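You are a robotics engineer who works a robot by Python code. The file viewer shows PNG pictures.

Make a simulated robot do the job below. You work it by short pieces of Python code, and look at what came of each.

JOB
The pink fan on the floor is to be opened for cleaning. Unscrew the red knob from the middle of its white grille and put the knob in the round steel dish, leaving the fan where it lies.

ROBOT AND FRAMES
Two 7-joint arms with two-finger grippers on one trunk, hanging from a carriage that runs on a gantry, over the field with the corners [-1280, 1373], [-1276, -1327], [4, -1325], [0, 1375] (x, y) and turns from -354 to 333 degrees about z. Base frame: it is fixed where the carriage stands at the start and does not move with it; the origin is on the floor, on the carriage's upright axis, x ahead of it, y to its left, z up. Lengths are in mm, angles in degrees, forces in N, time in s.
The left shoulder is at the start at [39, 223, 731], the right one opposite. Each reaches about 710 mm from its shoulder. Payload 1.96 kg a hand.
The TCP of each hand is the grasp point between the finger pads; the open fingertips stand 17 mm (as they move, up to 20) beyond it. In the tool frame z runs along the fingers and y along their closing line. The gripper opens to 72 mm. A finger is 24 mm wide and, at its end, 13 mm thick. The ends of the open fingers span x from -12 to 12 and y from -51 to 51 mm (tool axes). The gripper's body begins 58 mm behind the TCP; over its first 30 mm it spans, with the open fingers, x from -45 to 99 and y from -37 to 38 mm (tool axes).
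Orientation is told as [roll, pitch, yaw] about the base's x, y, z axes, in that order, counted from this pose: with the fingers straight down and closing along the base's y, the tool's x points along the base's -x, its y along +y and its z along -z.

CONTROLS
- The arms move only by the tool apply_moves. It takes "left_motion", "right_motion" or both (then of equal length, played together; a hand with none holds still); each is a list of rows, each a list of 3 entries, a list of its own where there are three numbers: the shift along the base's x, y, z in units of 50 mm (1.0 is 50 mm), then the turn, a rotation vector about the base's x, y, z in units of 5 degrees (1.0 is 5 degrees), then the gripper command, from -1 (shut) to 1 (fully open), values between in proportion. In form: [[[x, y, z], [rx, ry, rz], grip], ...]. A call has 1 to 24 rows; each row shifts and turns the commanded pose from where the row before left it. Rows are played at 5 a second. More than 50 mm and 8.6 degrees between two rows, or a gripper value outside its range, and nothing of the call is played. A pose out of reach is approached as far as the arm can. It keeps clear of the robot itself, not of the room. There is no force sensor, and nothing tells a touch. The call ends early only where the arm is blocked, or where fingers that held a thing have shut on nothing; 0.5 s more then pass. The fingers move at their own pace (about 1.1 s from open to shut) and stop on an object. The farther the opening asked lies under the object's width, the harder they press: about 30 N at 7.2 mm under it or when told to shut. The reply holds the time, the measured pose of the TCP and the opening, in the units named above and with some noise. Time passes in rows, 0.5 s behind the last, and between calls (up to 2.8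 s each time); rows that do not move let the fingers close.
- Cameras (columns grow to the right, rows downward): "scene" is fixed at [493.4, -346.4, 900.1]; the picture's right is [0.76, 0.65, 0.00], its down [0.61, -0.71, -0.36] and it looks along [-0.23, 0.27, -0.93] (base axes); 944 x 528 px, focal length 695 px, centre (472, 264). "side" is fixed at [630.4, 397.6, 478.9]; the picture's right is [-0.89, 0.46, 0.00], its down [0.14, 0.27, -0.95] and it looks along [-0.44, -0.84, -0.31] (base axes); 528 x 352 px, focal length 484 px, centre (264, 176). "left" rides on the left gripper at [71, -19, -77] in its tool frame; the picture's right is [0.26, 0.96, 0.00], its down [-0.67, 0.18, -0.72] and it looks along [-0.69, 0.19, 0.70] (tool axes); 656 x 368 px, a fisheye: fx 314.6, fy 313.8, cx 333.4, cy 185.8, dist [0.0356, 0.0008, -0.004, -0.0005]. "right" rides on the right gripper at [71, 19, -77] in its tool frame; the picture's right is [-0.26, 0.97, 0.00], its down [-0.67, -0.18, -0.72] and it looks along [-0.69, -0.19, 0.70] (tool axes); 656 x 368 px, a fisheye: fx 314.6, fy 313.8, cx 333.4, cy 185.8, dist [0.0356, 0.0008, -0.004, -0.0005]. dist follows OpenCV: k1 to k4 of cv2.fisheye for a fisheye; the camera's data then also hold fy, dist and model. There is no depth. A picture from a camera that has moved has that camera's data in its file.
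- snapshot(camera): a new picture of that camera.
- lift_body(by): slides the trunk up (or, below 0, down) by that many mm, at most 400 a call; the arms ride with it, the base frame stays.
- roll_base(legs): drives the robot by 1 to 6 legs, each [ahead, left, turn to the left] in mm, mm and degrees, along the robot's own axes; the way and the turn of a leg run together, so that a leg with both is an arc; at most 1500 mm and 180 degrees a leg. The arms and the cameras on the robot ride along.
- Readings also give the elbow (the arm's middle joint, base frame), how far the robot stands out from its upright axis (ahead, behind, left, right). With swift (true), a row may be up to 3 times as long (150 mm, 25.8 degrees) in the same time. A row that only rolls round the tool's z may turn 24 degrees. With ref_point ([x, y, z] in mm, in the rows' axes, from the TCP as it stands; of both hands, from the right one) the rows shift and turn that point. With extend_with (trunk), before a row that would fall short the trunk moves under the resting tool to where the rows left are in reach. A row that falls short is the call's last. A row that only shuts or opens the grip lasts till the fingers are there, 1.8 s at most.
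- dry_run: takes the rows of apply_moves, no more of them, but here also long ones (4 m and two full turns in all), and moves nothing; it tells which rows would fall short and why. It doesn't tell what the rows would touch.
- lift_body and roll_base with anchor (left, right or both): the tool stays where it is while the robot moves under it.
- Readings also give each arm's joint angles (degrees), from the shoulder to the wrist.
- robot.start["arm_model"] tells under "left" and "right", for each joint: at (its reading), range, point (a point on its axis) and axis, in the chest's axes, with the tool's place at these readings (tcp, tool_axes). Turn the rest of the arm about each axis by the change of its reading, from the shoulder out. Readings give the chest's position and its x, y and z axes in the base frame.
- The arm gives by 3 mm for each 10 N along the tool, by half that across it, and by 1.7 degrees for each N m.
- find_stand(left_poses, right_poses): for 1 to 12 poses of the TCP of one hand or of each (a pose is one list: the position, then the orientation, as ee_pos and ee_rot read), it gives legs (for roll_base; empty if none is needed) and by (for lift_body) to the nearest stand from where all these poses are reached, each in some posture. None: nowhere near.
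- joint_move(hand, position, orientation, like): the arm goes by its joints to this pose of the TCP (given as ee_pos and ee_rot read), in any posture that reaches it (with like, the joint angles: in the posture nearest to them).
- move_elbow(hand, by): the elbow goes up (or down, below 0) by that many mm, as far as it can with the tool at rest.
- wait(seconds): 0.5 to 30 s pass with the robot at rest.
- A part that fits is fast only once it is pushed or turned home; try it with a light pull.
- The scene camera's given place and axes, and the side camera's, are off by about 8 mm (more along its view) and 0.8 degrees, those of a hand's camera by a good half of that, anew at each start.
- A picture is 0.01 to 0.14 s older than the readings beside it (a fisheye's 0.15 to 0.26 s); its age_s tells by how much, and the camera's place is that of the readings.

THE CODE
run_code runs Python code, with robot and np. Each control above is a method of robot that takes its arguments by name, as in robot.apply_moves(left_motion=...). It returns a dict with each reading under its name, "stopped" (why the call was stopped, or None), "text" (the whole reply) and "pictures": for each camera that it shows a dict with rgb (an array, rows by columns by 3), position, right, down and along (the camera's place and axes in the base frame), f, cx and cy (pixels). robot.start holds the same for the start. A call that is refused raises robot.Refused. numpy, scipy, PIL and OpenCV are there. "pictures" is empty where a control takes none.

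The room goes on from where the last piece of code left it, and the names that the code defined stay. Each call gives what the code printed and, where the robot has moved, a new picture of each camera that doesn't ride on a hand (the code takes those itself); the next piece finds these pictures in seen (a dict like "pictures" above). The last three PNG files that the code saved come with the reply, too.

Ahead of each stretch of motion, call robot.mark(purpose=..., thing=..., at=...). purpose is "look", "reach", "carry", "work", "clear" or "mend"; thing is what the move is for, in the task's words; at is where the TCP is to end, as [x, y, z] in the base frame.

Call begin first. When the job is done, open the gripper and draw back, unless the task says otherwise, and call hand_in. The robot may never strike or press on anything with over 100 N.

Request:
begin()

```text
The code runs in /workdir/runs/start0.
time: 0.0
left_ee_pos: [254.3, -0.7, 369.6]
left_ee_rot: [-0.1, 0.1, 0.1]
left_width: 72.0
left_joint angles: [84.8, -3.2, 65.0, 100.8, 66.6, 9.5, 13.2]
left_elbow: [296.5, 181.6, 697.4]
right_ee_pos: [266.1, -334.8, 359.8]
right_ee_rot: [-0.1, 0.0, 0.0]
right_width: 72.1
right_joint angles: [110.7, 9.1, -22.6, 118.0, -18.1, 6.2, -18.7]
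right_elbow: [282.8, -276.1, 798.2]
trunk travel left (down, up): [-54.0, 786.0]
robot x, y, heading: [-0.5, -2.0, 0.2]
stands out: [354.0, 94.0, 281.0, 386.0]
chest position: [-1.3, -0.0, 729.5]
chest axes: [[1.0, 0.0, 0.0], [0.0, 1.0, 0.0], [0.0, 0.0, 1.0]]
at 0 s; pictures: scene, side
```

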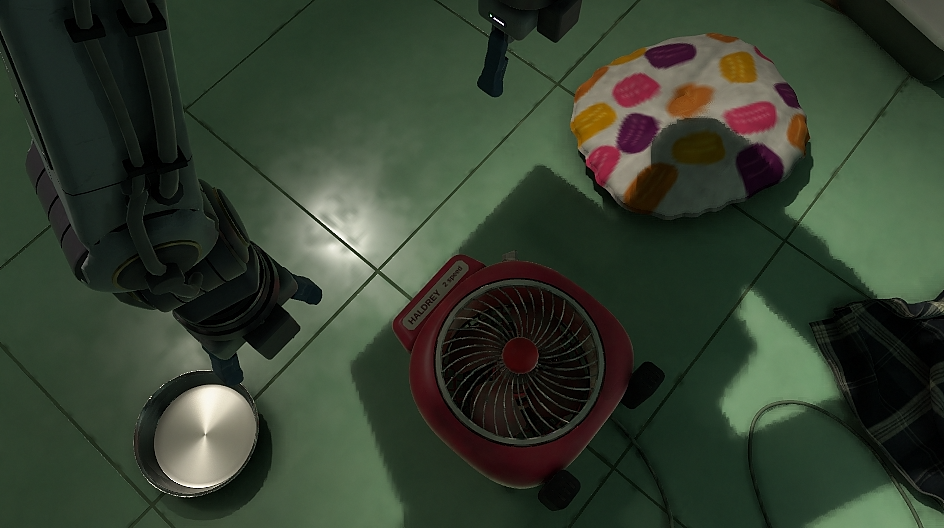

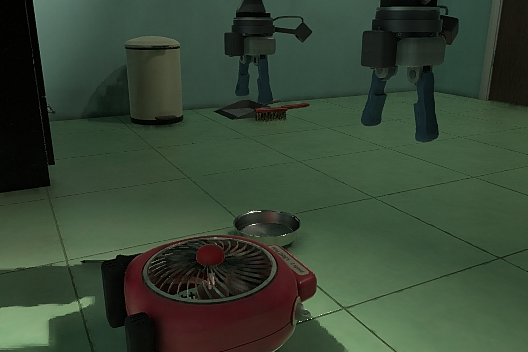

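```python
from PIL import Image
import cv2
print(robot.start.keys())
for k,v in robot.start.items():
    if k not in('pictures',): print(k,v)
P=robot.start['pictures']
for k,p in P.items():
    print(k,{a:b for a,b in p.items() if a!='rgb'})
def crop(p,box,s,name,gain=1.0):
    im=Image.fromarray(np.clip(p['rgb'].astype(float)*gain,0,255).astype(np.uint8)).crop(box)
    im=im.resize((im.width*s,im.height*s),Image.BICUBIC); im.save(name)
crop(P['scene'],(380,230,680,528),4,'a.png',1.8)
crop(P['side'],(90,190,330,352),5,'b.png',1.8)
```

```text
dict_keys(['stopped', 'text', 'time', 'left_ee_pos', 'left_ee_rot', 'left_width', 'left_joint angles', 'left_elbow', 'right_ee_pos', 'right_ee_rot', 'right_width', 'right_joint angles', 'right_elbow', 'trunk travel left (down, up)', 'robot x, y, heading', 'stands out', 'chest position', 'chest axes', 'pictures', 'arm_model'])
stopped None
text time: 0.0
left_ee_pos: [254.3, -0.7, 369.6]
left_ee_rot: [-0.1, 0.1, 0.1]
left_width: 72.0
left_joint angles: [84.8, -3.2, 65.0, 100.8, 66.6, 9.5, 13.2]
left_elbow: [296.5, 181.6, 697.4]
right_ee_pos: [266.1, -334.8, 359.8]
right_ee_rot: [-0.1, 0.0, 0.0]
right_width: 72.1
right_joint angles: [110.7, 9.1, -22.6, 118.0, -18.1, 6.2, -18.7]
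right_elbow: [282.8, -276.1, 798.2]
trunk travel left (down, up): [-54.0, 786.0]
robot x, y, heading: [-0.5, -2.0, 0.2]
stands out: [354.0, 94.0, 281.0, 386.0]
chest position: [-1.3, -0.0, 729.5]
chest axes: [[1.0, 0.0, 0.0], [0.0, 1.0, 0.0], [0.0, 0.0, 1.0]]
time 0.0
left_ee_pos [254.3, -0.7, 369.6]
left_ee_rot [-0.1, 0.1, 0.1]
left_width 72.0
left_joint angles [84.8, -3.2, 65.0, 100.8, 66.6, 9.5, 13.2]
left_elbow [296.5, 181.6, 697.4]
right_ee_pos [266.1, -334.8, 359.8]
right_ee_rot [-0.1, 0.0, 0.0]
right_width 72.1
right_joint angles [110.7, 9.1, -22.6, 118.0, -18.1, 6.2, -18.7]
right_elbow [282.8, -276.1, 798.2]
trunk travel left (down, up) [-54.0, 786.0]
robot x, y, heading [-0.5, -2.0, 0.2]
stands out [354.0, 94.0, 281.0, 386.0]
chest position [-1.3, -0.0, 729.5]
chest axes [[1.0, 0.0, 0.0], [0.0, 1.0, 0.0], [0.0, 0.0, 1.0]]
arm_model {'left': {'at': [84.82, -3.24, 65.01, 100.8, 66.57, 9.52, 13.23], 'range': [[-66.0, 170.0], [-23.0, 147.0], [-147.0, 147.0], [2.0, 144.0], [-84.0, 84.0], [-115.0, 115.0], [-172.0, 172.0]], 'point': [[40.0, 157.9, 0.0], [40.0, 222.7, 0.0], [117.7, 218.3, -7.0], [296.6, 182.8, -35.0], [267.4, -2.6, -119.5], [256.2, 0.0, -188.0], [256.1, 0.0, -243.0]], 'axis': [[0.0, -1.0, 0.0], [0.0902, 0.0, 0.9959], [-0.9943, 0.0566, 0.0901], [-0.058, 0.4217, -0.9049], [0.96, -0.2251, -0.1664], [-0.2283, -0.9736, 0.0003], [0.0011, 0.0, 1.0]], 'slides': [False, False, False, False, False, False, False], 'tcp': [256.0, 0.0, -361.0], 'tool_axes': [[-1.0, -0.0006, 0.0011], [-0.0006, 1.0, 0.0], [-0.0011, 0.0, -1.0]]}, 'right': {'at': [110.68, 9.14, -22.62, 118.02, -18.07, 6.2, -18.7], 'range': [[-66.0, 170.0], [-23.0, 147.0], [-147.0, 147.0], [2.0, 144.0], [-84.0, 84.0], [-115.0, 115.0], [-172.0, 172.0]], 'point': [[40.0, -157.9, 0.0], [40.0, -222.7, 0.0],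 [112.2, -235.1, 27.3], [288.2, -274.6, 66.3], [274.2, -336.6, -129.5], [267.1, -334.2, -198.5], [267.1, -334.2, -253.5]], 'axis': [[0.0, -1.0, 0.0], [0.3531, 0.0, -0.9356], [0.9237, -0.1589, 0.3486], [0.273, 0.9114, -0.308], [-0.9417, 0.3187, 0.1081], [-0.3206, -0.9472, -0.0003], [0.0, 0.0004, -1.0]], 'slides': [False, False, False, False, False, False, False], 'tcp': [267.1, -334.1, -371.5], 'tool_axes': [[-1.0, 0.0, 0.0], [0.0, 1.0, 0.0004], [0.0, 0.0004, -1.0]]}}
scene {'position': array([ 493.4, -346.4,  900.1]), 'right': array([0.7596, 0.6504, 0.    ]), 'down': array([ 0.6066, -0.7084, -0.3608]), 'along': array([-0.2346,  0.274 , -0.9327]), 'f': 695.3, 'cx': 472.0, 'cy': 264.0, 'age_s': 0.029}
right {'position': array([ 194.7, -315.4,  436. ]), 'right': array([0.2623, 0.965 , 0.0013]), 'down': array([ 0.675 , -0.1844,  0.7144]), 'along': array([ 0.6896, -0.1865, -0.6998]), 'f': 314.6, 'cx': 333.4, 'cy': 185.8, 'fy': 313.8, 'dist': array([ 0.0356,  0.0008, -0.004 , -0.0005]), 'model': 'fisheye', 'age_s': 0.184}
left {'position': array([183.2, -20.8, 448.1]), 'right': array([-2.634e-01,  9.647e-01,  6.000e-04]), 'down': array([0.6748, 0.1838, 0.7147]), 'along': array([ 0.6894,  0.1887, -0.6994]), 'f': 314.6, 'cx': 333.4, 'cy': 185.8, 'fy': 313.8, 'dist': array([ 0.0356,  0.0008, -0.004 , -0.0005]), 'model': 'fisheye', 'age_s': 0.228}
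side {'position': array([630.4, 397.6, 478.9]), 'right': array([-0.8856,  0.4644,  0.    ]), 'down': array([ 0.1423,  0.2713, -0.9519]), 'along': array([-0.4421, -0.843 , -0.3063]), 'f': 483.6, 'cx': 264.0, 'cy': 176.0, 'age_s': 0.04}
at 0 s; pictures: a.png, b.png
```

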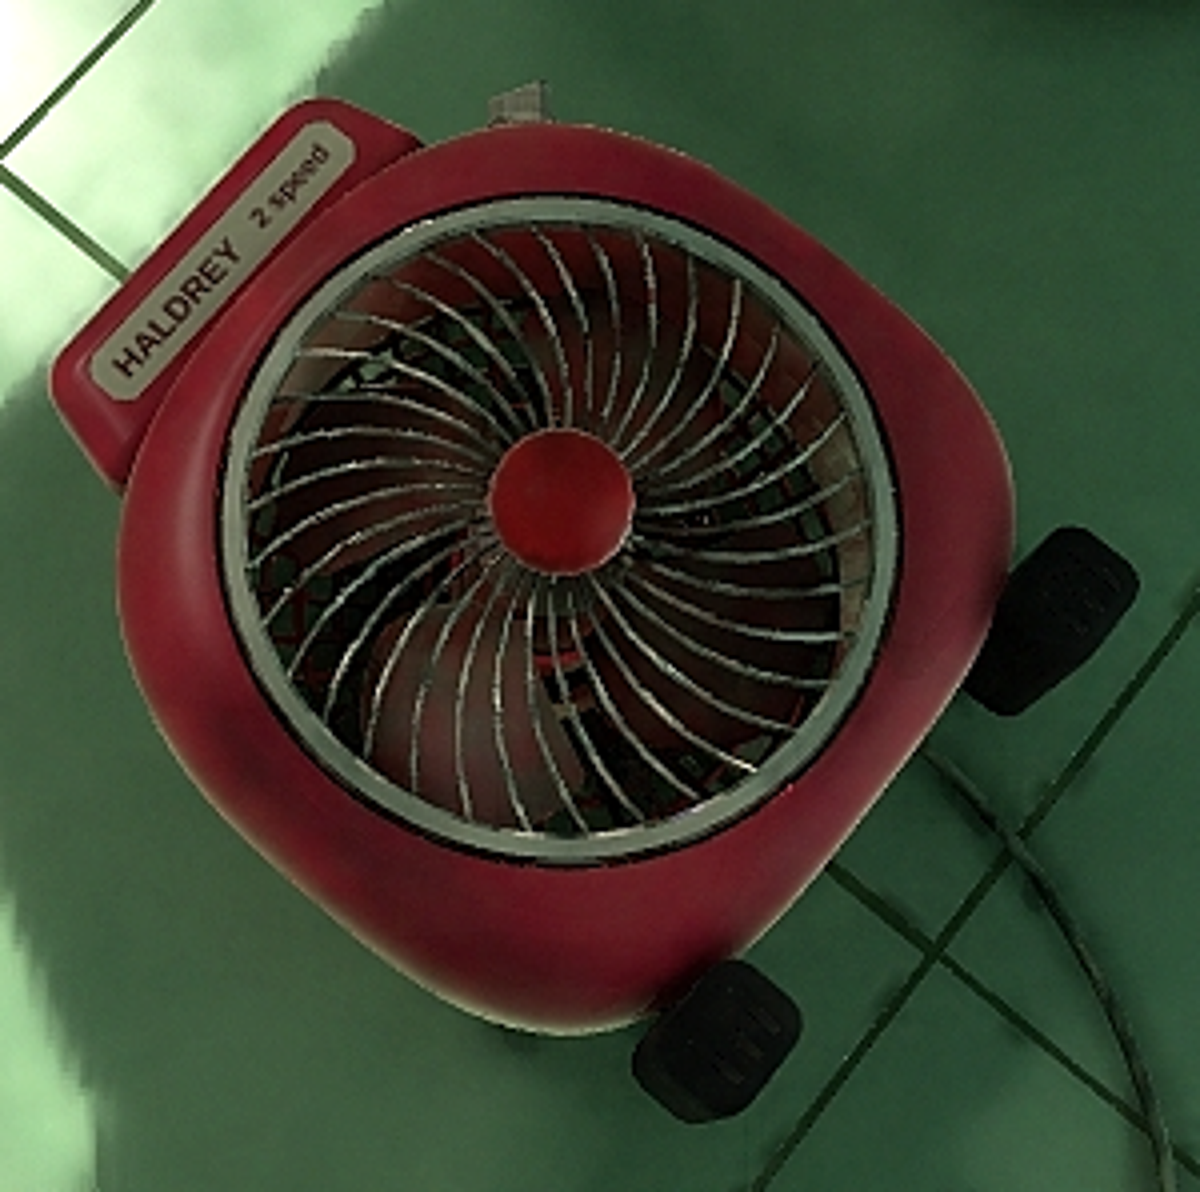

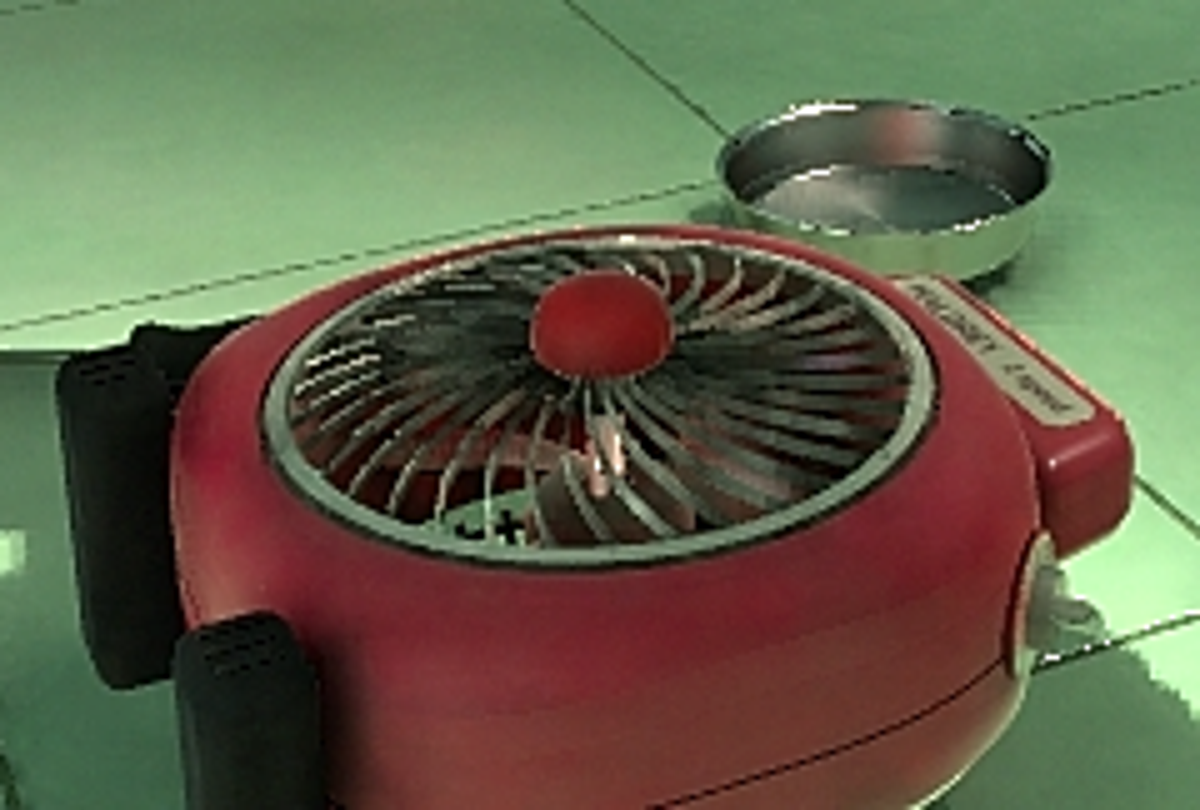

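```python
def ray(p,u,v):
    if p.get('model')=='fisheye':
        K=np.array([[p['f'],0,p['cx']],[0,p['fy'],p['cy']],[0,0,1.]])
        x,y=cv2.fisheye.undistortPoints(np.array([[[u,v]]],float),K,np.array(p['dist'],float))[0,0]
    else:
        x=(u-p['cx'])/p['f']; y=(v-p['cy'])/p['f']
    d=x*np.array(p['right'])+y*np.array(p['down'])+np.array(p['along'])
    return np.array(p['position'],float),d/np.linalg.norm(d)
def proj(p,X):
    X=np.atleast_2d(X)-np.array(p['position'])
    c=np.stack([X@p['right'],X@p['down'],X@p['along']],1)
    if p.get('model')=='fisheye':
        r=np.hypot(c[:,0],c[:,1]); th=np.arctan2(r,c[:,2]); k=p['dist']
        td=th*(1+k[0]*th**2+k[1]*th**4+k[2]*th**6+k[3]*th**8)
        return np.stack([p['cx']+p['f']*td*c[:,0]/r,p['cy']+p['fy']*td*c[:,1]/r],1)
    return np.stack([p['cx']+p['f']*c[:,0]/c[:,2],p['cy']+p['f']*c[:,1]/c[:,2]],1)
def tri(rs):
    A=np.zeros((3,3));b=np.zeros(3)
    for o,d in rs:
        M=np.eye(3)-np.outer(d,d);A+=M;b+=M@o
    X=np.linalg.solve(A,b)
    return X,[np.linalg.norm(np.cross(X-o,d)) for o,d in rs]
def onz(p,u,v,z):
    o,d=ray(p,u,v);return o+d*(z-o[2])/d[2]
print('knob',tri([ray(P['scene'],380+562/4,230+502/4),ray(P['side'],90+601/5,190+318/5)]))
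print('ring',tri([ray(P['scene'],380+560/4,230+527/4),ray(P['side'],90+599/5,190+392/5)]))
print('dish rim',tri([ray(P['scene'],196,433),ray(P['side'],90+885/5,190+166/5)]))
print('dish bottom',onz(P['scene'],205,434,2))
for k in('left','right'):
    crop(P[k],(0,0,656,368),2,k+'.png',1.5)
crop(P['scene'],(110,340,310,520),5,'a.png',1.3)
```

```text
knob (array([ 415.71708216, -177.14054507,  168.89480039]), [np.float64(1.812387649382244), np.float64(1.8123876493822852)])
ring (array([ 417.17048553, -177.6049668 ,  145.88845527]), [np.float64(1.996058382082975), np.float64(1.996058382082992)])
dish rim (array([ 167.23871223, -475.99070076,   49.98720789]), [np.float64(2.3255202658454524), np.float64(2.325520265845518)])
dish bottom [ 160.89180434 -477.44114921    2.        ]
at 0 s; pictures: left.png, right.png, a.png
```

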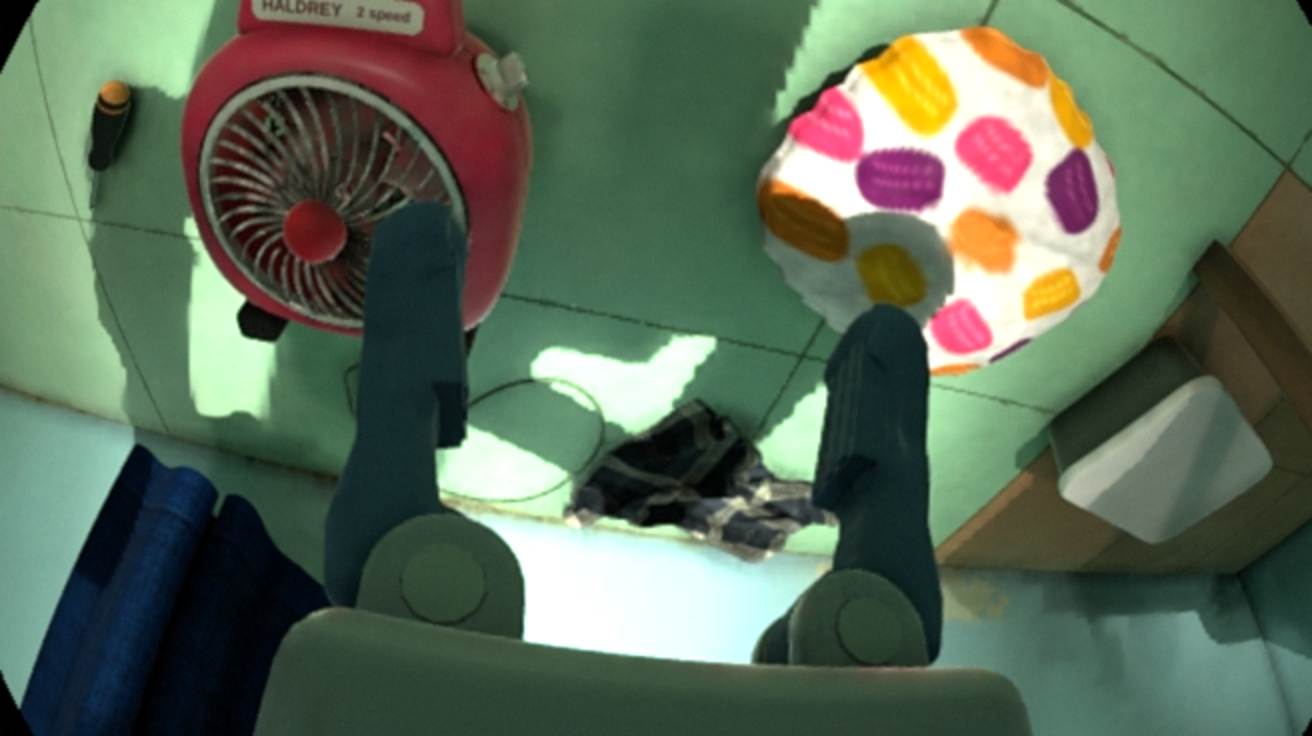

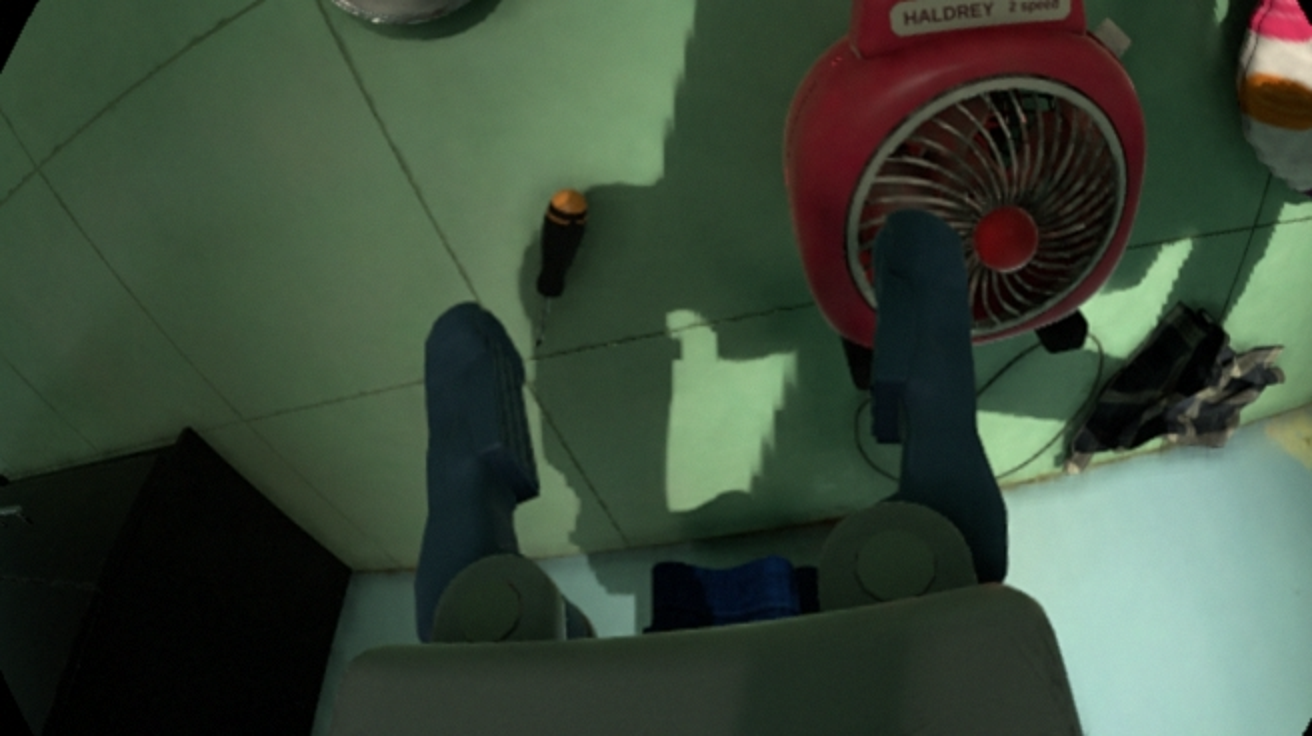

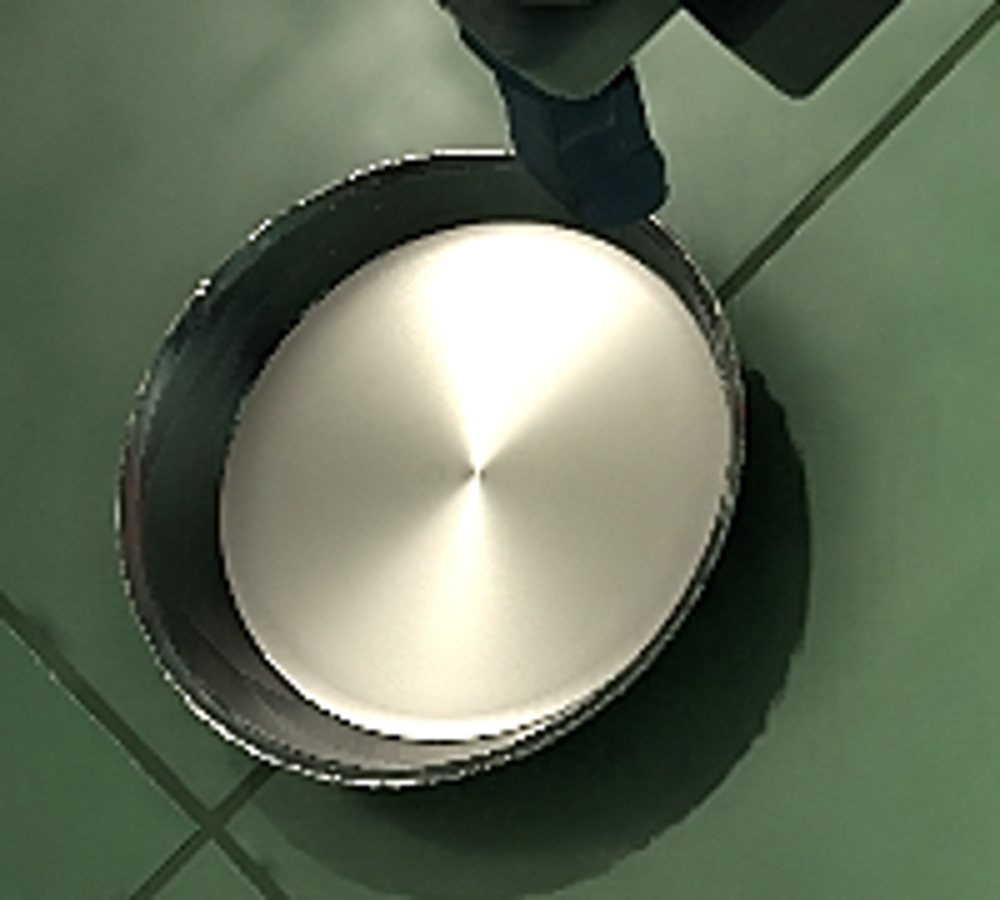

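```python
rs=[ray(P['scene'],380+562/4,230+502/4),ray(P['side'],90+601/5,190+323/5),ray(P['left'],315/2,231/2),ray(P['right'],1005/2,238/2)]
print(tri(rs)); print(tri(rs[2:]))
crop(P['left'],(125,85,195,150),14,'left.png',1.5)
crop(P['right'],(468,87,538,152),14,'right.png',2.5)
crop(P['side'],(180,230,240,280),16,'b.png',2.2)
import inspect
print([m for m in dir(robot) if not m.startswith('_')])
```

```text
(array([ 412.9862889 , -176.74537889,  161.23461496]), [np.float64(3.769798797435949), np.float64(5.597733448698491), np.float64(5.825834184672929), np.float64(1.2206550785827666)])
(array([ 413.84452526, -175.7355716 ,  155.4251585 ]), [np.float64(2.1513882780789415), np.float64(2.1513882780790023)])
['Refused', 'start']
at 0 s; pictures: left.png, right.png, b.png
```

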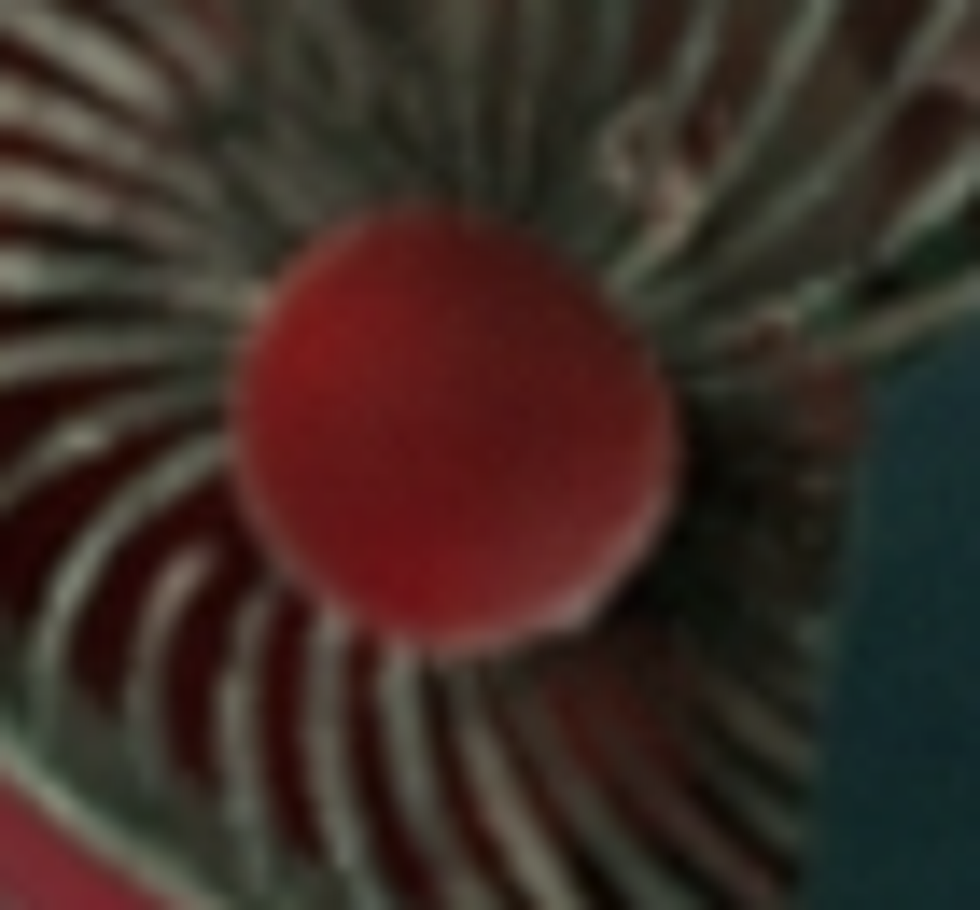

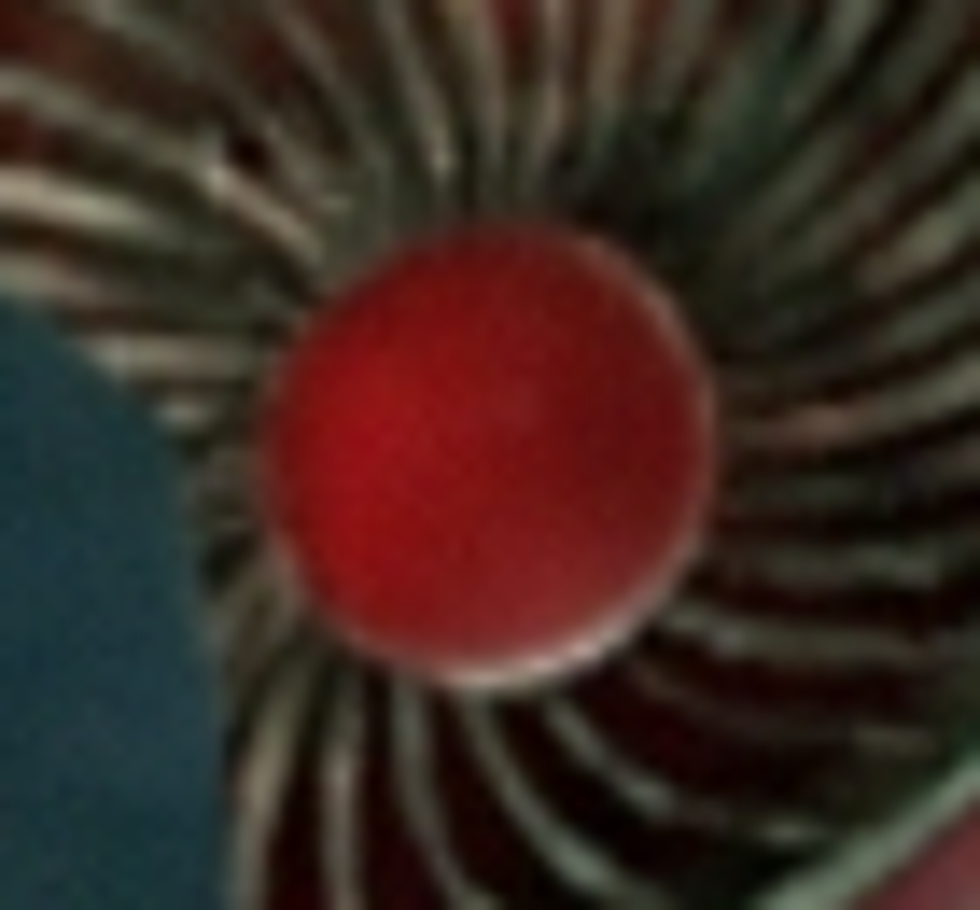

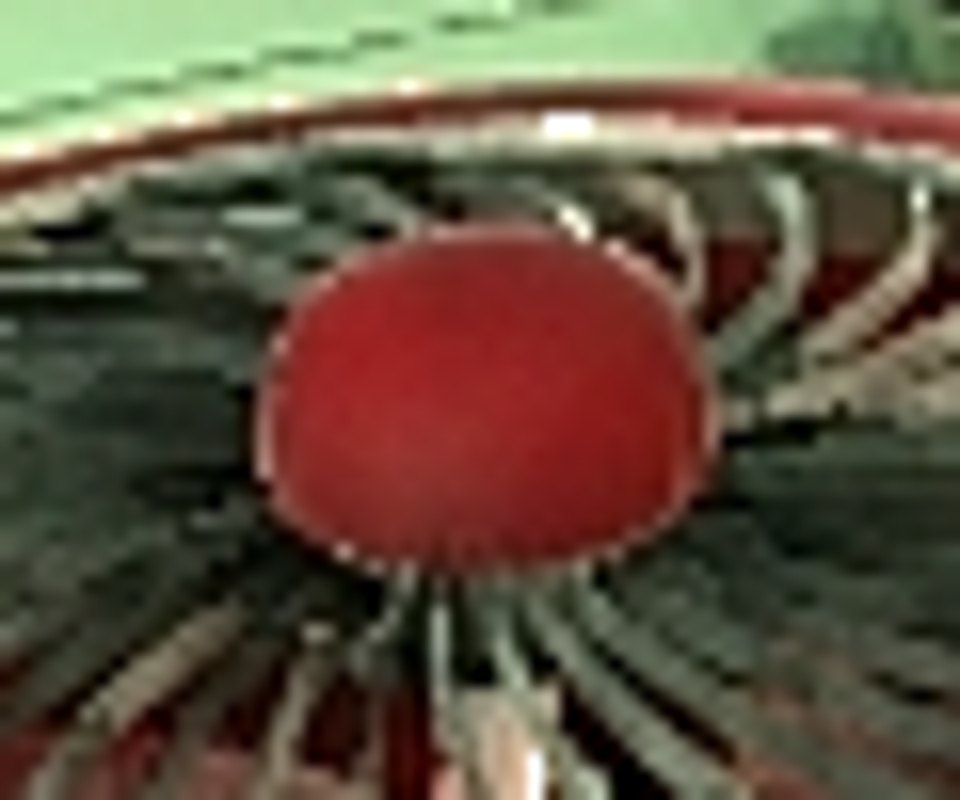

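```python
from scipy.spatial.transform import Rotation as Rot
from scipy.optimize import least_squares
AM=robot.start['arm_model']
R0=np.diag([-1.,1,-1])
def Rtool(rpy): return Rot.from_euler('xyz',rpy,degrees=True).as_matrix()@R0
def fk(h,q):
    m=AM[h]; R=np.eye(3); t=np.zeros(3); pts=[]
    for i in range(7):
        a=np.array(m['axis'][i]);p=np.array(m['point'][i]); pts.append(R@p+t)
        Ri=Rot.from_rotvec(a*np.radians(q[i]-m['at'][i])).as_matrix()
        t=R@(p-Ri@p)+t; R=R@Ri
    return R@np.array(m['tcp'])+t, R@np.array(m['tool_axes']).T, pts
print(robot.find_stand(right_poses=[[414,-176,168,0,0,0],[414,-176,250,0,0,-120],[414,-176,170,0,0,150],[161,-477,22,0,0,0],[161,-477,22,0,0,90]]))
for hd,by in[(0,0),(0,-120),(10,-140),(15,-150),(20,-150),(15,-180)]:
    Rz=Rot.from_euler('z',hd,degrees=True).as_matrix()
    sr=Rz@[40,-222.7,0]+[0,by,682]; sl=Rz@[40,222.7,0]+[0,by,682]
    print(hd,by,sr.round(),np.linalg.norm(sr-[414,-176,168+173]).round(),np.linalg.norm(sr-[161,-477,22+173]).round(),np.linalg.norm(sl-[320,-110,135]).round())
m=AM['right'];p=np.array(m['point']);print(np.linalg.norm(p[3]-p[1]),np.linalg.norm(p[5]-p[3]))
for nm,uv,z in[('h1',(394,322),130),('h2',(458,254),130),('dial',(511,255),80),('foot1',(648,380),130),('foot2',(562,488),130)]:
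    print(nm,onz(P['scene'],*uv,z))
```

```text
{'stopped': None, 'text': 'legs: None\nby: None', 'legs': None, 'by': None, 'pictures': {}}
0 0 [  40. -223.  682.] 508.0 563.0 699.0
0 -120 [  40. -343.  682.] 533.0 519.0 650.0
10 -140 [  78. -352.  682.] 510.0 509.0 663.0
15 -150 [  96. -355.  682.] 499.0 506.0 670.0
20 -150 [ 114. -346.  682.] 485.0 507.0 679.0
15 -180 [  96. -385.  682.] 511.0 500.0 662.0
262.09261721765455 272.2432919283779
h1 [ 278.06854281 -232.86492135  130.        ]
h2 [ 278.67208053 -121.31550403  130.        ]
dial [316.79676407 -63.92430843  80.        ]
foot1 [539.06639989 -97.8560287  130.        ]
foot2 [ 536.8242015 -250.9812635  130.       ]
at 0 s; pictures: scene, side
```

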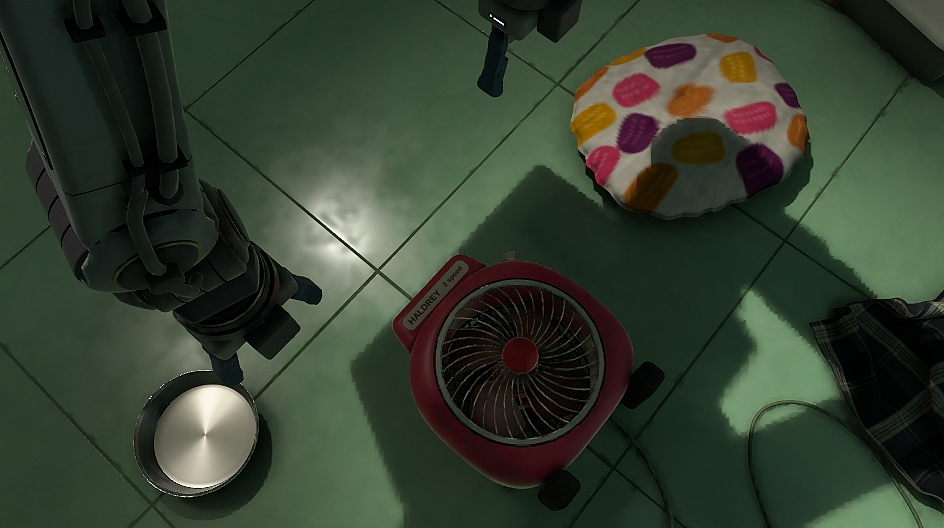

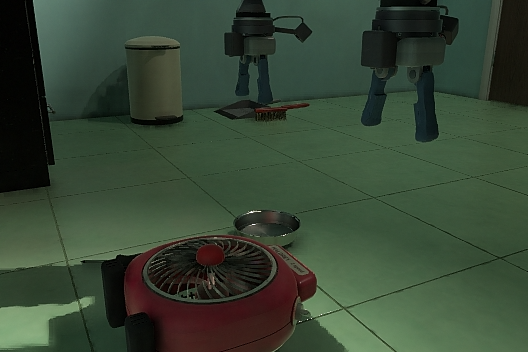

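```python
for ps in ([[414,-176,168,0,0,0]],[[414,-176,168,0,0,-120],[414,-176,170,0,0,150]],[[161,-477,22,0,0,0]],[[161,-477,50,0,0,0]],[[161,-477,50,0,0,0],[414,-176,168,0,0,0]],[[161,-477,22,0,0,0],[414,-176,168,0,0,0]]):
    print(ps,robot.find_stand(right_poses=ps)['text'].replace('\n',' '))
def ik(h,pos,rpy,chest,hd,q0,w=0.01):
    Rz=Rot.from_euler('z',hd,degrees=True).as_matrix()
    p=Rz.T@(np.array(pos)-chest); Rt=Rz.T@Rtool(rpy)
    rg=np.array(AM[h]['range'])
    def f(q):
        a,b,_=fk(h,q); return np.r_[a-p,200*Rot.from_matrix(b@Rt.T).as_rotvec(),w*(q-q0)[:6]]
    s=least_squares(f,np.clip(q0,rg[:,0]+1,rg[:,1]-1),bounds=(rg[:,0],rg[:,1]))
    return s.x.round(1),np.linalg.norm(s.fun[:6]).round(2)
q0=np.array(AM['right']['at'])
for hd,by in[(0,0),(10,-140),(15,-150),(20,-160)]:
    ch=np.array([0,by,680.])
    print(hd,by)
    for pos,rpy in[([414,-176,168],[0,0,0]),([414,-176,168],[0,0,-120]),([161,-477,22],[0,0,0])]:
        print('  ',pos,rpy,ik('right',pos,rpy,ch,hd,q0))
print(robot.dry_run(right_motion=[[[(414-266)/50,(-176+335)/50,(168-360)/50],[0,0,-24],1]])['text'])
```

```text
[[414, -176, 168, 0, 0, 0]] legs: [[0.0, -75.0, 0.0], [0.0, 0.0, 60.0]] by: 0.0
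[[414, -176, 168, 0, 0, -120], [414, -176, 170, 0, 0, 150]] legs: [[0.0, -75.0, 0.0], [0.0, 0.0, 60.0]] by: 0.0
[[161, -477, 22, 0, 0, 0]] legs: None by: None
[[161, -477, 50, 0, 0, 0]] legs: [[0.0, -300.0, 0.0], [0.0, 0.0, 30.0]] by: 0.0
[[161, -477, 50, 0, 0, 0], [414, -176, 168, 0, 0, 0]] legs: None by: None
[[161, -477, 22, 0, 0, 0], [414, -176, 168, 0, 0, 0]] legs: None by: None
0 0
   [414, -176, 168] [0, 0, 0] (array([ 72.9, -10.7, -13.9,  49.7, -11.1, -22.9,  18.7]), np.float64(0.01))
   [414, -176, 168] [0, 0, -120] (array([ 72.9, -10.8, -13.9,  49.7, -11.1, -22.8, 138.7]), np.float64(0.01))
   [161, -477, 22] [0, 0, 0] (array([ 17.1,  31.7,  59.5,  11.9,  -0.1, -21.4, -64.4]), np.float64(22.14))
10 -140
   [414, -176, 168] [0, 0, 0] (array([ 71.9, -19.8, -14.5,  48.7,  -8.6, -23.9,  36.7]), np.float64(0.01))
   [414, -176, 168] [0, 0, -120] (array([ 71.9, -19.8, -14.5,  48.7,  -8.6, -23.9, 156.7]), np.float64(0.01))
   [161, -477, 22] [0, 0, 0] (array([ 32.3,  14.2, -13.2,  47.8, -19.7,  16.8,   8. ]), np.float64(0.01))
15 -150
   [414, -176, 168] [0, 0, 0] (array([ 74.5, -17.8, -13.8,  55.5,  -9.2, -19.4,  38.8]), np.float64(0.01))
   [414, -176, 168] [0, 0, -120] (array([ 74.5, -17.8, -13.8,  55.5,  -9.2, -19.4, 158.8]), np.float64(0.01))
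   [161, -477, 22] [0, 0, 0] (array([ 30. ,  13.9, -13.2,  49.9, -19.8,  21.2,  12.5]), np.float64(0.01))
20 -160
   [414, -176, 168] [0, 0, 0] (array([ 76.5, -15.5, -13.3,  61.2,  -9.7, -15.3,  40.7]), np.float64(0.01))
   [414, -176, 168] [0, 0, -120] (array([ 76.5, -15.5, -13.3,  61.2,  -9.7, -15.3, 160.7]), np.float64(0.01))
   [161, -477, 22] [0, 0, 0] (array([ 27.4,  13.2, -13.2,  51.4, -19.6,  25.2,  17.4]), np.float64(0.01))
right hand would fall short: row 1 (row 1: the arm is stretched; short by 5.0 mm and 2.0 degrees; the last pose is in reach with the trunk moved by -50.0 mm; with extend_with the robot looks for a place from which the rows are in reach)
at 0 s; pictures: scene, side
```

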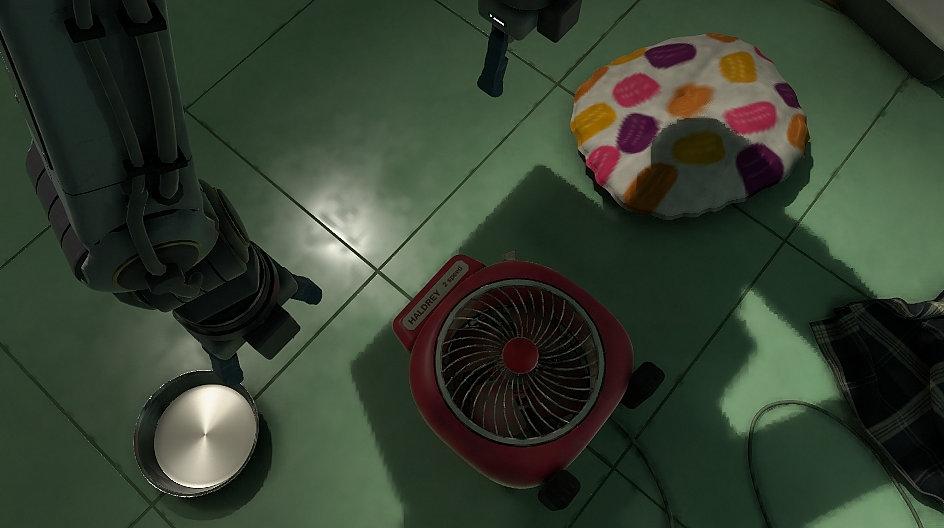

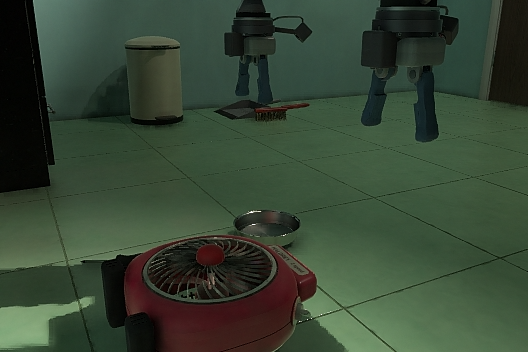

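```python
robot.mark(purpose='reach',thing='red knob',at=[414,-176,170])
r=robot.lift_body(by=-50); print(r['stopped'])
r=robot.roll_base(legs=[[-32,-145,20]]); print(r['text'])
S1={k:robot.snapshot(camera=k) for k in('left','right')}
for k in S1: crop(S1[k]['pictures'][k],(0,0,656,368),2,k+'.png',1.5)
print(S1['right'].keys())
```

```text
None
time: 3.3
left_ee_pos: [232.8, -59.7, 319.8]
left_ee_rot: [0.0, 0.2, 20.6]
left_width: 72.0
left_joint angles: [84.9, -3.3, 65.0, 100.8, 66.5, 9.5, 13.2]
left_elbow: [207.8, 127.4, 644.2]
right_ee_pos: [360.5, -369.3, 309.1]
right_ee_rot: [0.1, 0.0, 20.4]
right_width: 72.1
right_joint angles: [110.6, 9.1, -22.6, 118.0, -18.1, 6.2, -18.7]
right_elbow: [359.6, -304.4, 747.9]
trunk travel left (down, up): [-4.0, 836.0]
robot x, y, heading: [-4.2, -145.7, 20.4]
stands out: [354.0, 94.0, 280.0, 387.0]
chest position: [-7.6, -149.0, 680.7]
chest axes: [[0.9368, 0.3498, -0.0002], [-0.3498, 0.9368, -0.0006], [-0.0001, 0.0006, 1.0]]
dict_keys(['stopped', 'text', 'taken', 'pictures'])
at 3 s; pictures: scene, side, left.png, right.png
```

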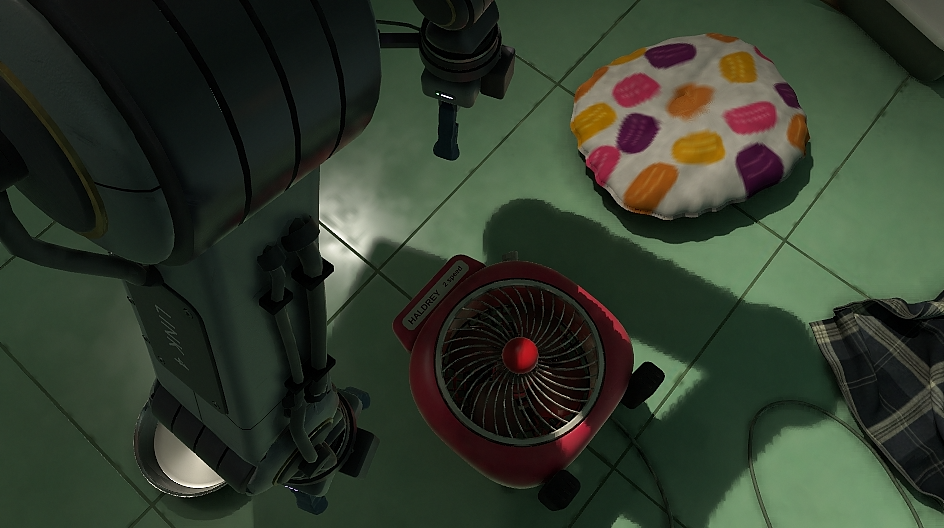

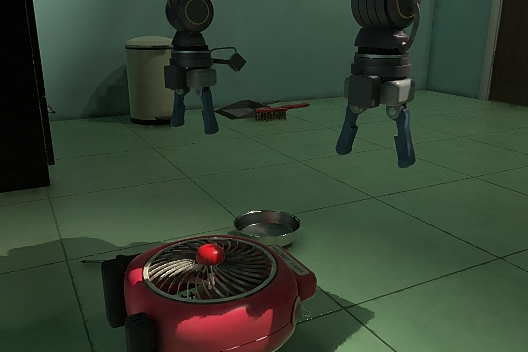

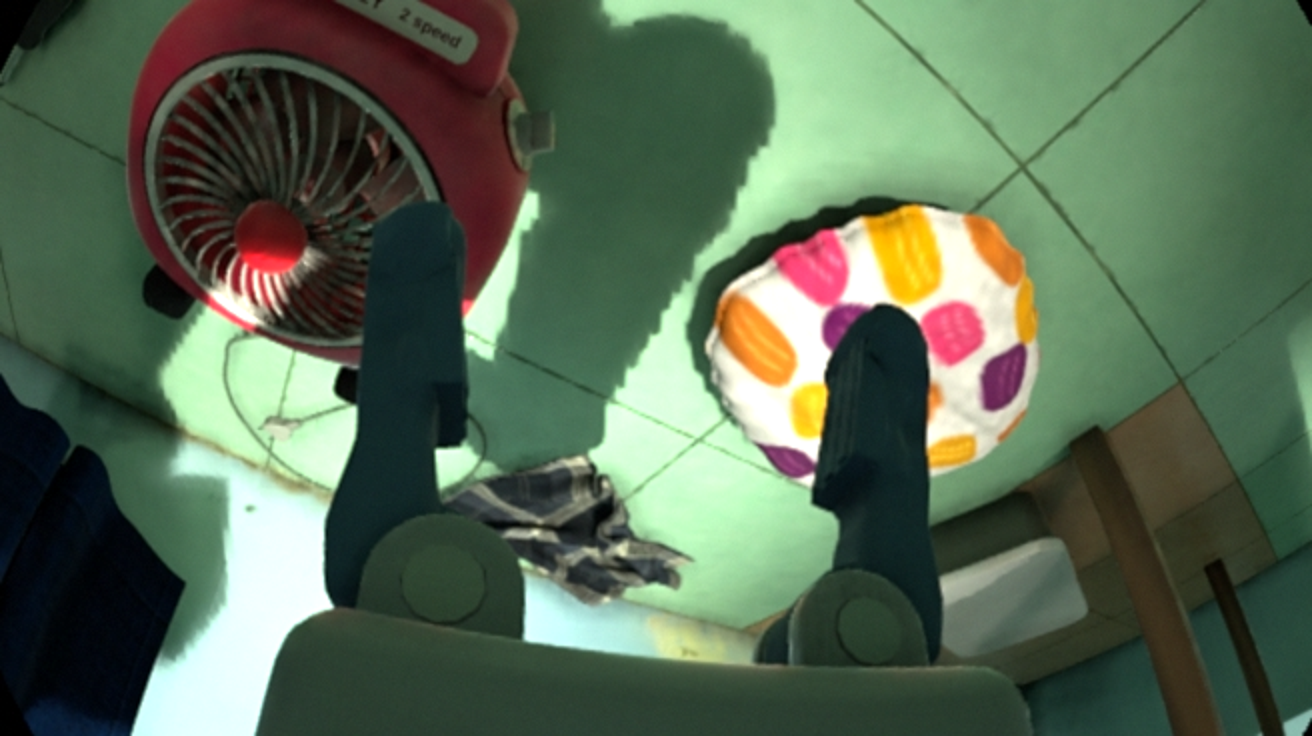

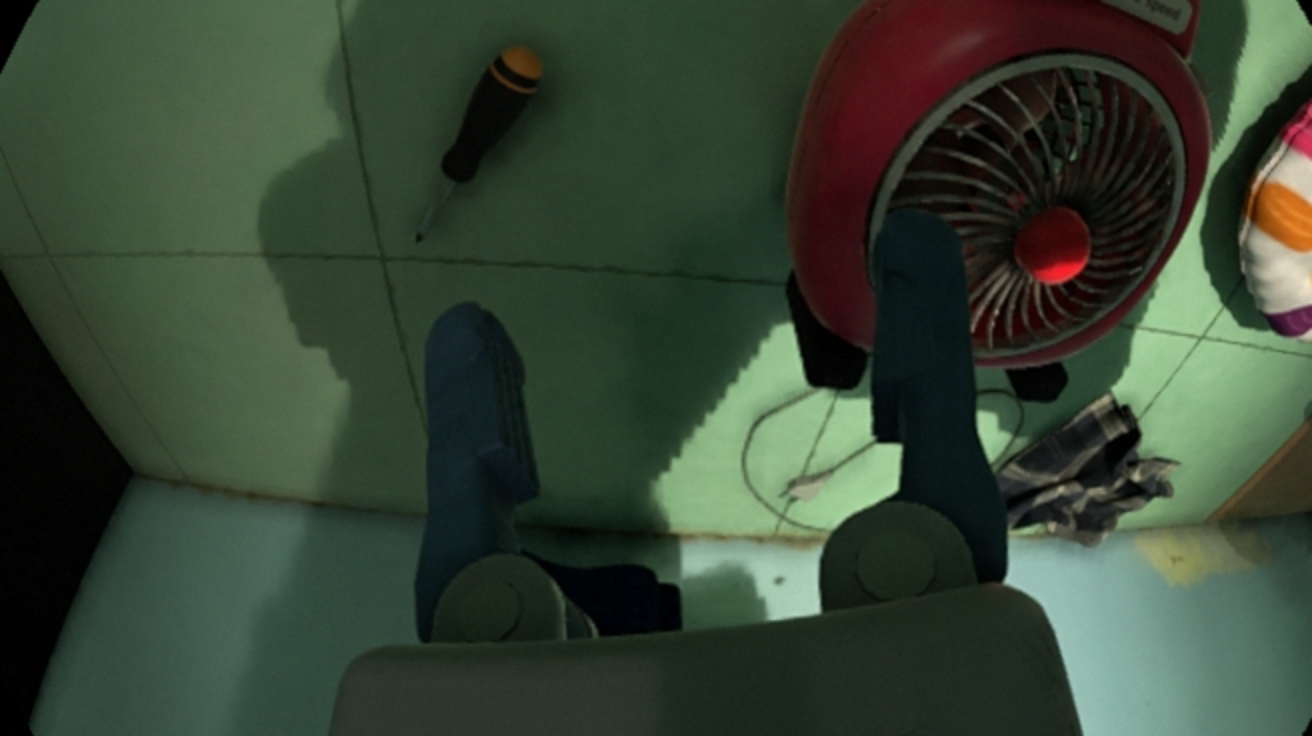

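```python
last=r
views=[('right',P['right'],robot.start),('left',P['left'],robot.start),('right',S1['right']['pictures']['right'],r),('left',S1['left']['pictures']['left'],r)]
def rows_to(dp,dyaw,g0,g1,n):
    dp=np.array(dp,float)
    return [[list(dp/n/50),[0,0,dyaw/n/5],float(g0+(g1-g0)*(i+1)/n)] for i in range(n)]
def show(r):
    print('t',r['time'],'stopped',r['stopped'],'pos',r['right_ee_pos'],'rot',r['right_ee_rot'],'w',r['right_width'],'q',r['right_joint angles'],'chest',r['chest position'])
rows=rows_to(np.array([411,-183,262])-r['right_ee_pos'],-80,1,1,10)
print(robot.dry_run(right_motion=rows+rows_to([3,7,-92],-55,1,1,7))['text'])
robot.mark(purpose='reach',thing='red knob',at=[414,-176,170])
r=robot.apply_moves(right_motion=rows); show(r); print(r['pictures'].keys())
def snap(c): return robot.snapshot(camera=c)['pictures'][c]
p=snap('right'); views.append(('right',p,r)); crop(p,(0,0,656,368),2,'right.png',1.8)
```

```text
every row is in reach
t 5.9 stopped None pos [409.9, -180.9, 263.1] rot [-0.2, -0.1, -59.3] w 72.1 q [98.9, 1.0, 12.8, 88.3, 13.1, -10.7, 78.5] chest [-7.7, -148.6, 680.7]
dict_keys([])
at 6 s; pictures: scene, side, right.png
```

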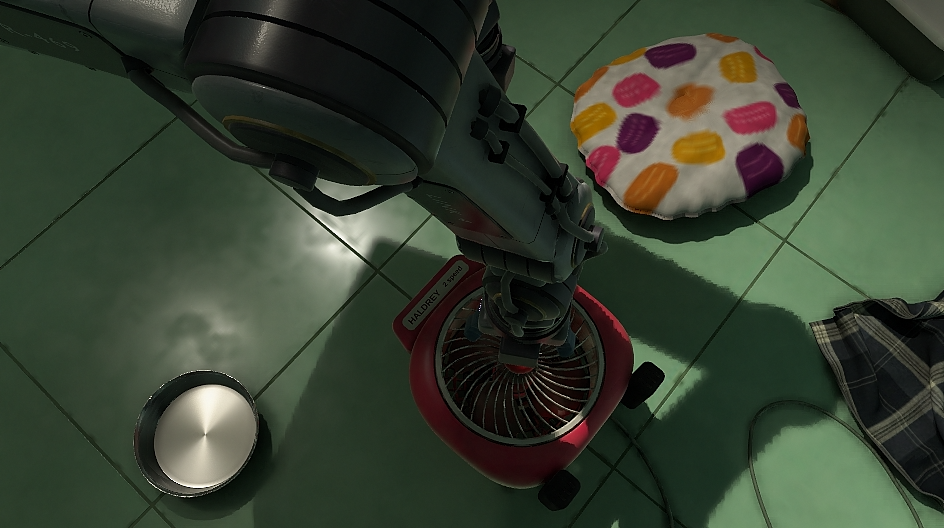

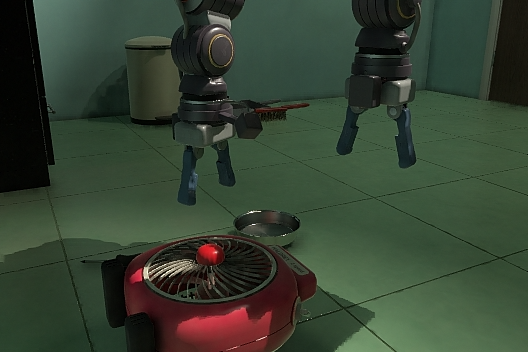

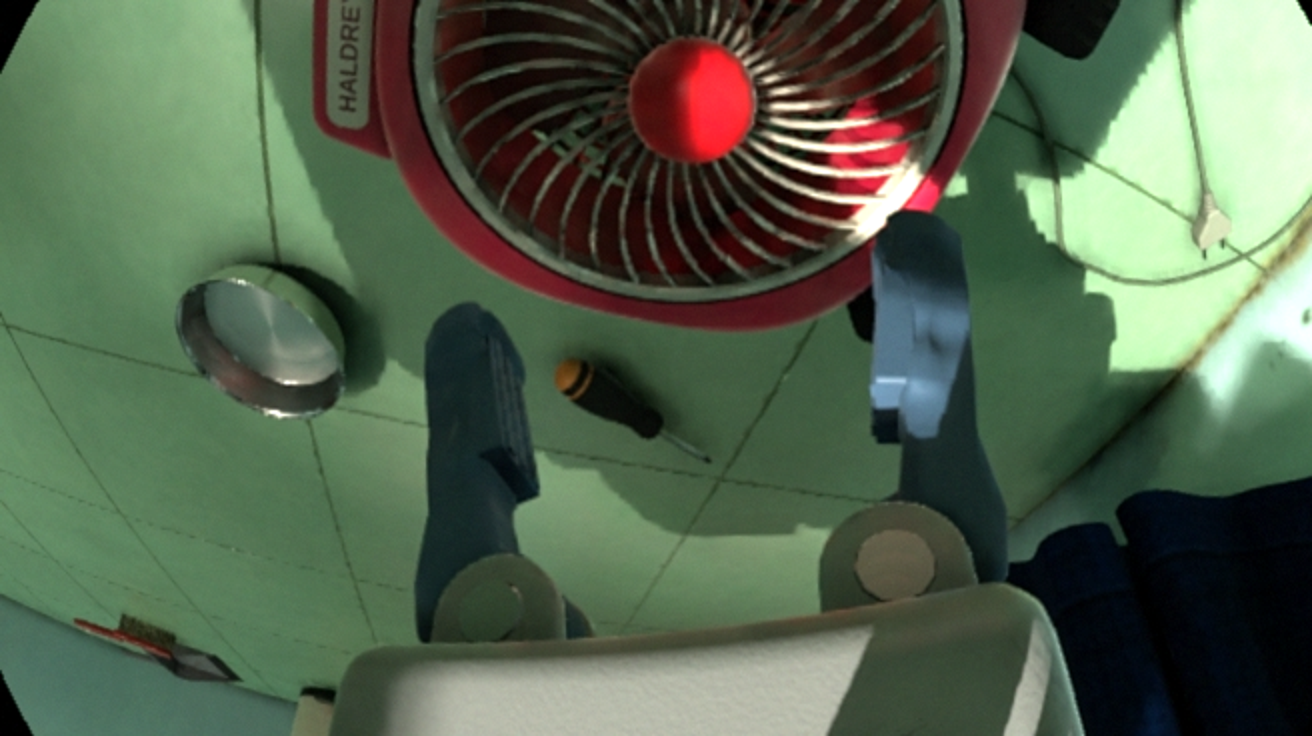

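```python
fixed=[(P['scene'],P['side'],robot.start),(seen['scene'],seen['side'],r)]
def redmask(p):
    a=cv2.GaussianBlur(p['rgb'].astype(np.float32),(0,0),0.7)
    return (a[...,0]-a[...,1])/(a[...,0]+a[...,1]+8)
kc=[(1005/2,238/2),(315/2,231/2),(1052/2,245/2),(271/2,237/2),(692/2,100/2)]
rs=[ray(v[1],*c) for v,c in zip(views,kc)]
print(tri(rs)); print(tri([rs[0],rs[2],rs[4]]))
for z in(150,155,160,165): print(onz(p,*kc[4],z))
# fingertip projection check
T=np.array(r['right_ee_pos']);Rt=Rtool(r['right_ee_rot'])
im=cv2.resize(np.clip(p['rgb']*2.0,0,255).astype(np.uint8),None,fx=2,fy=2,interpolation=cv2.INTER_CUBIC)
sd=cv2.resize(np.clip(seen['side']['rgb']*2.0,0,255).astype(np.uint8),None,fx=6,fy=6,interpolation=cv2.INTER_CUBIC)
for x in(-12,12):
  for y in(-51,-36,36,51):
    for z in (17,):
        X=T+Rt@[x,y,z]
        u=proj(p,X)[0]*2; cv2.circle(im,(int(u[0]),int(u[1])),3,(255,255,0),-1)
        u=proj(seen['side'],X)[0]*6; cv2.circle(sd,(int(u[0]),int(u[1])),3,(255,255,0),-1)
Image.fromarray(im).save('right.png'); Image.fromarray(sd[120*6:310*6,120*6:300*6]).save('b.png')
```

```text
(array([ 414.47851088, -176.93426954,  155.18994148]), [np.float64(2.223510633090679), np.float64(2.6662169841623906), np.float64(2.4557028859467964), np.float64(3.070726787182515), np.float64(1.0900798445027575)])
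(array([ 415.27770583, -176.77834116,  157.50426141]), [np.float64(0.7275165631457055), np.float64(0.8382752393161247), np.float64(0.351181021605232)])
[ 416.00039005 -179.66249577  150.        ]
[ 415.30600841 -177.83812713  155.        ]
[ 414.61162677 -176.01375849  160.        ]
[ 413.91724513 -174.18938985  165.        ]
at 6 s; pictures: right.png, b.png
```

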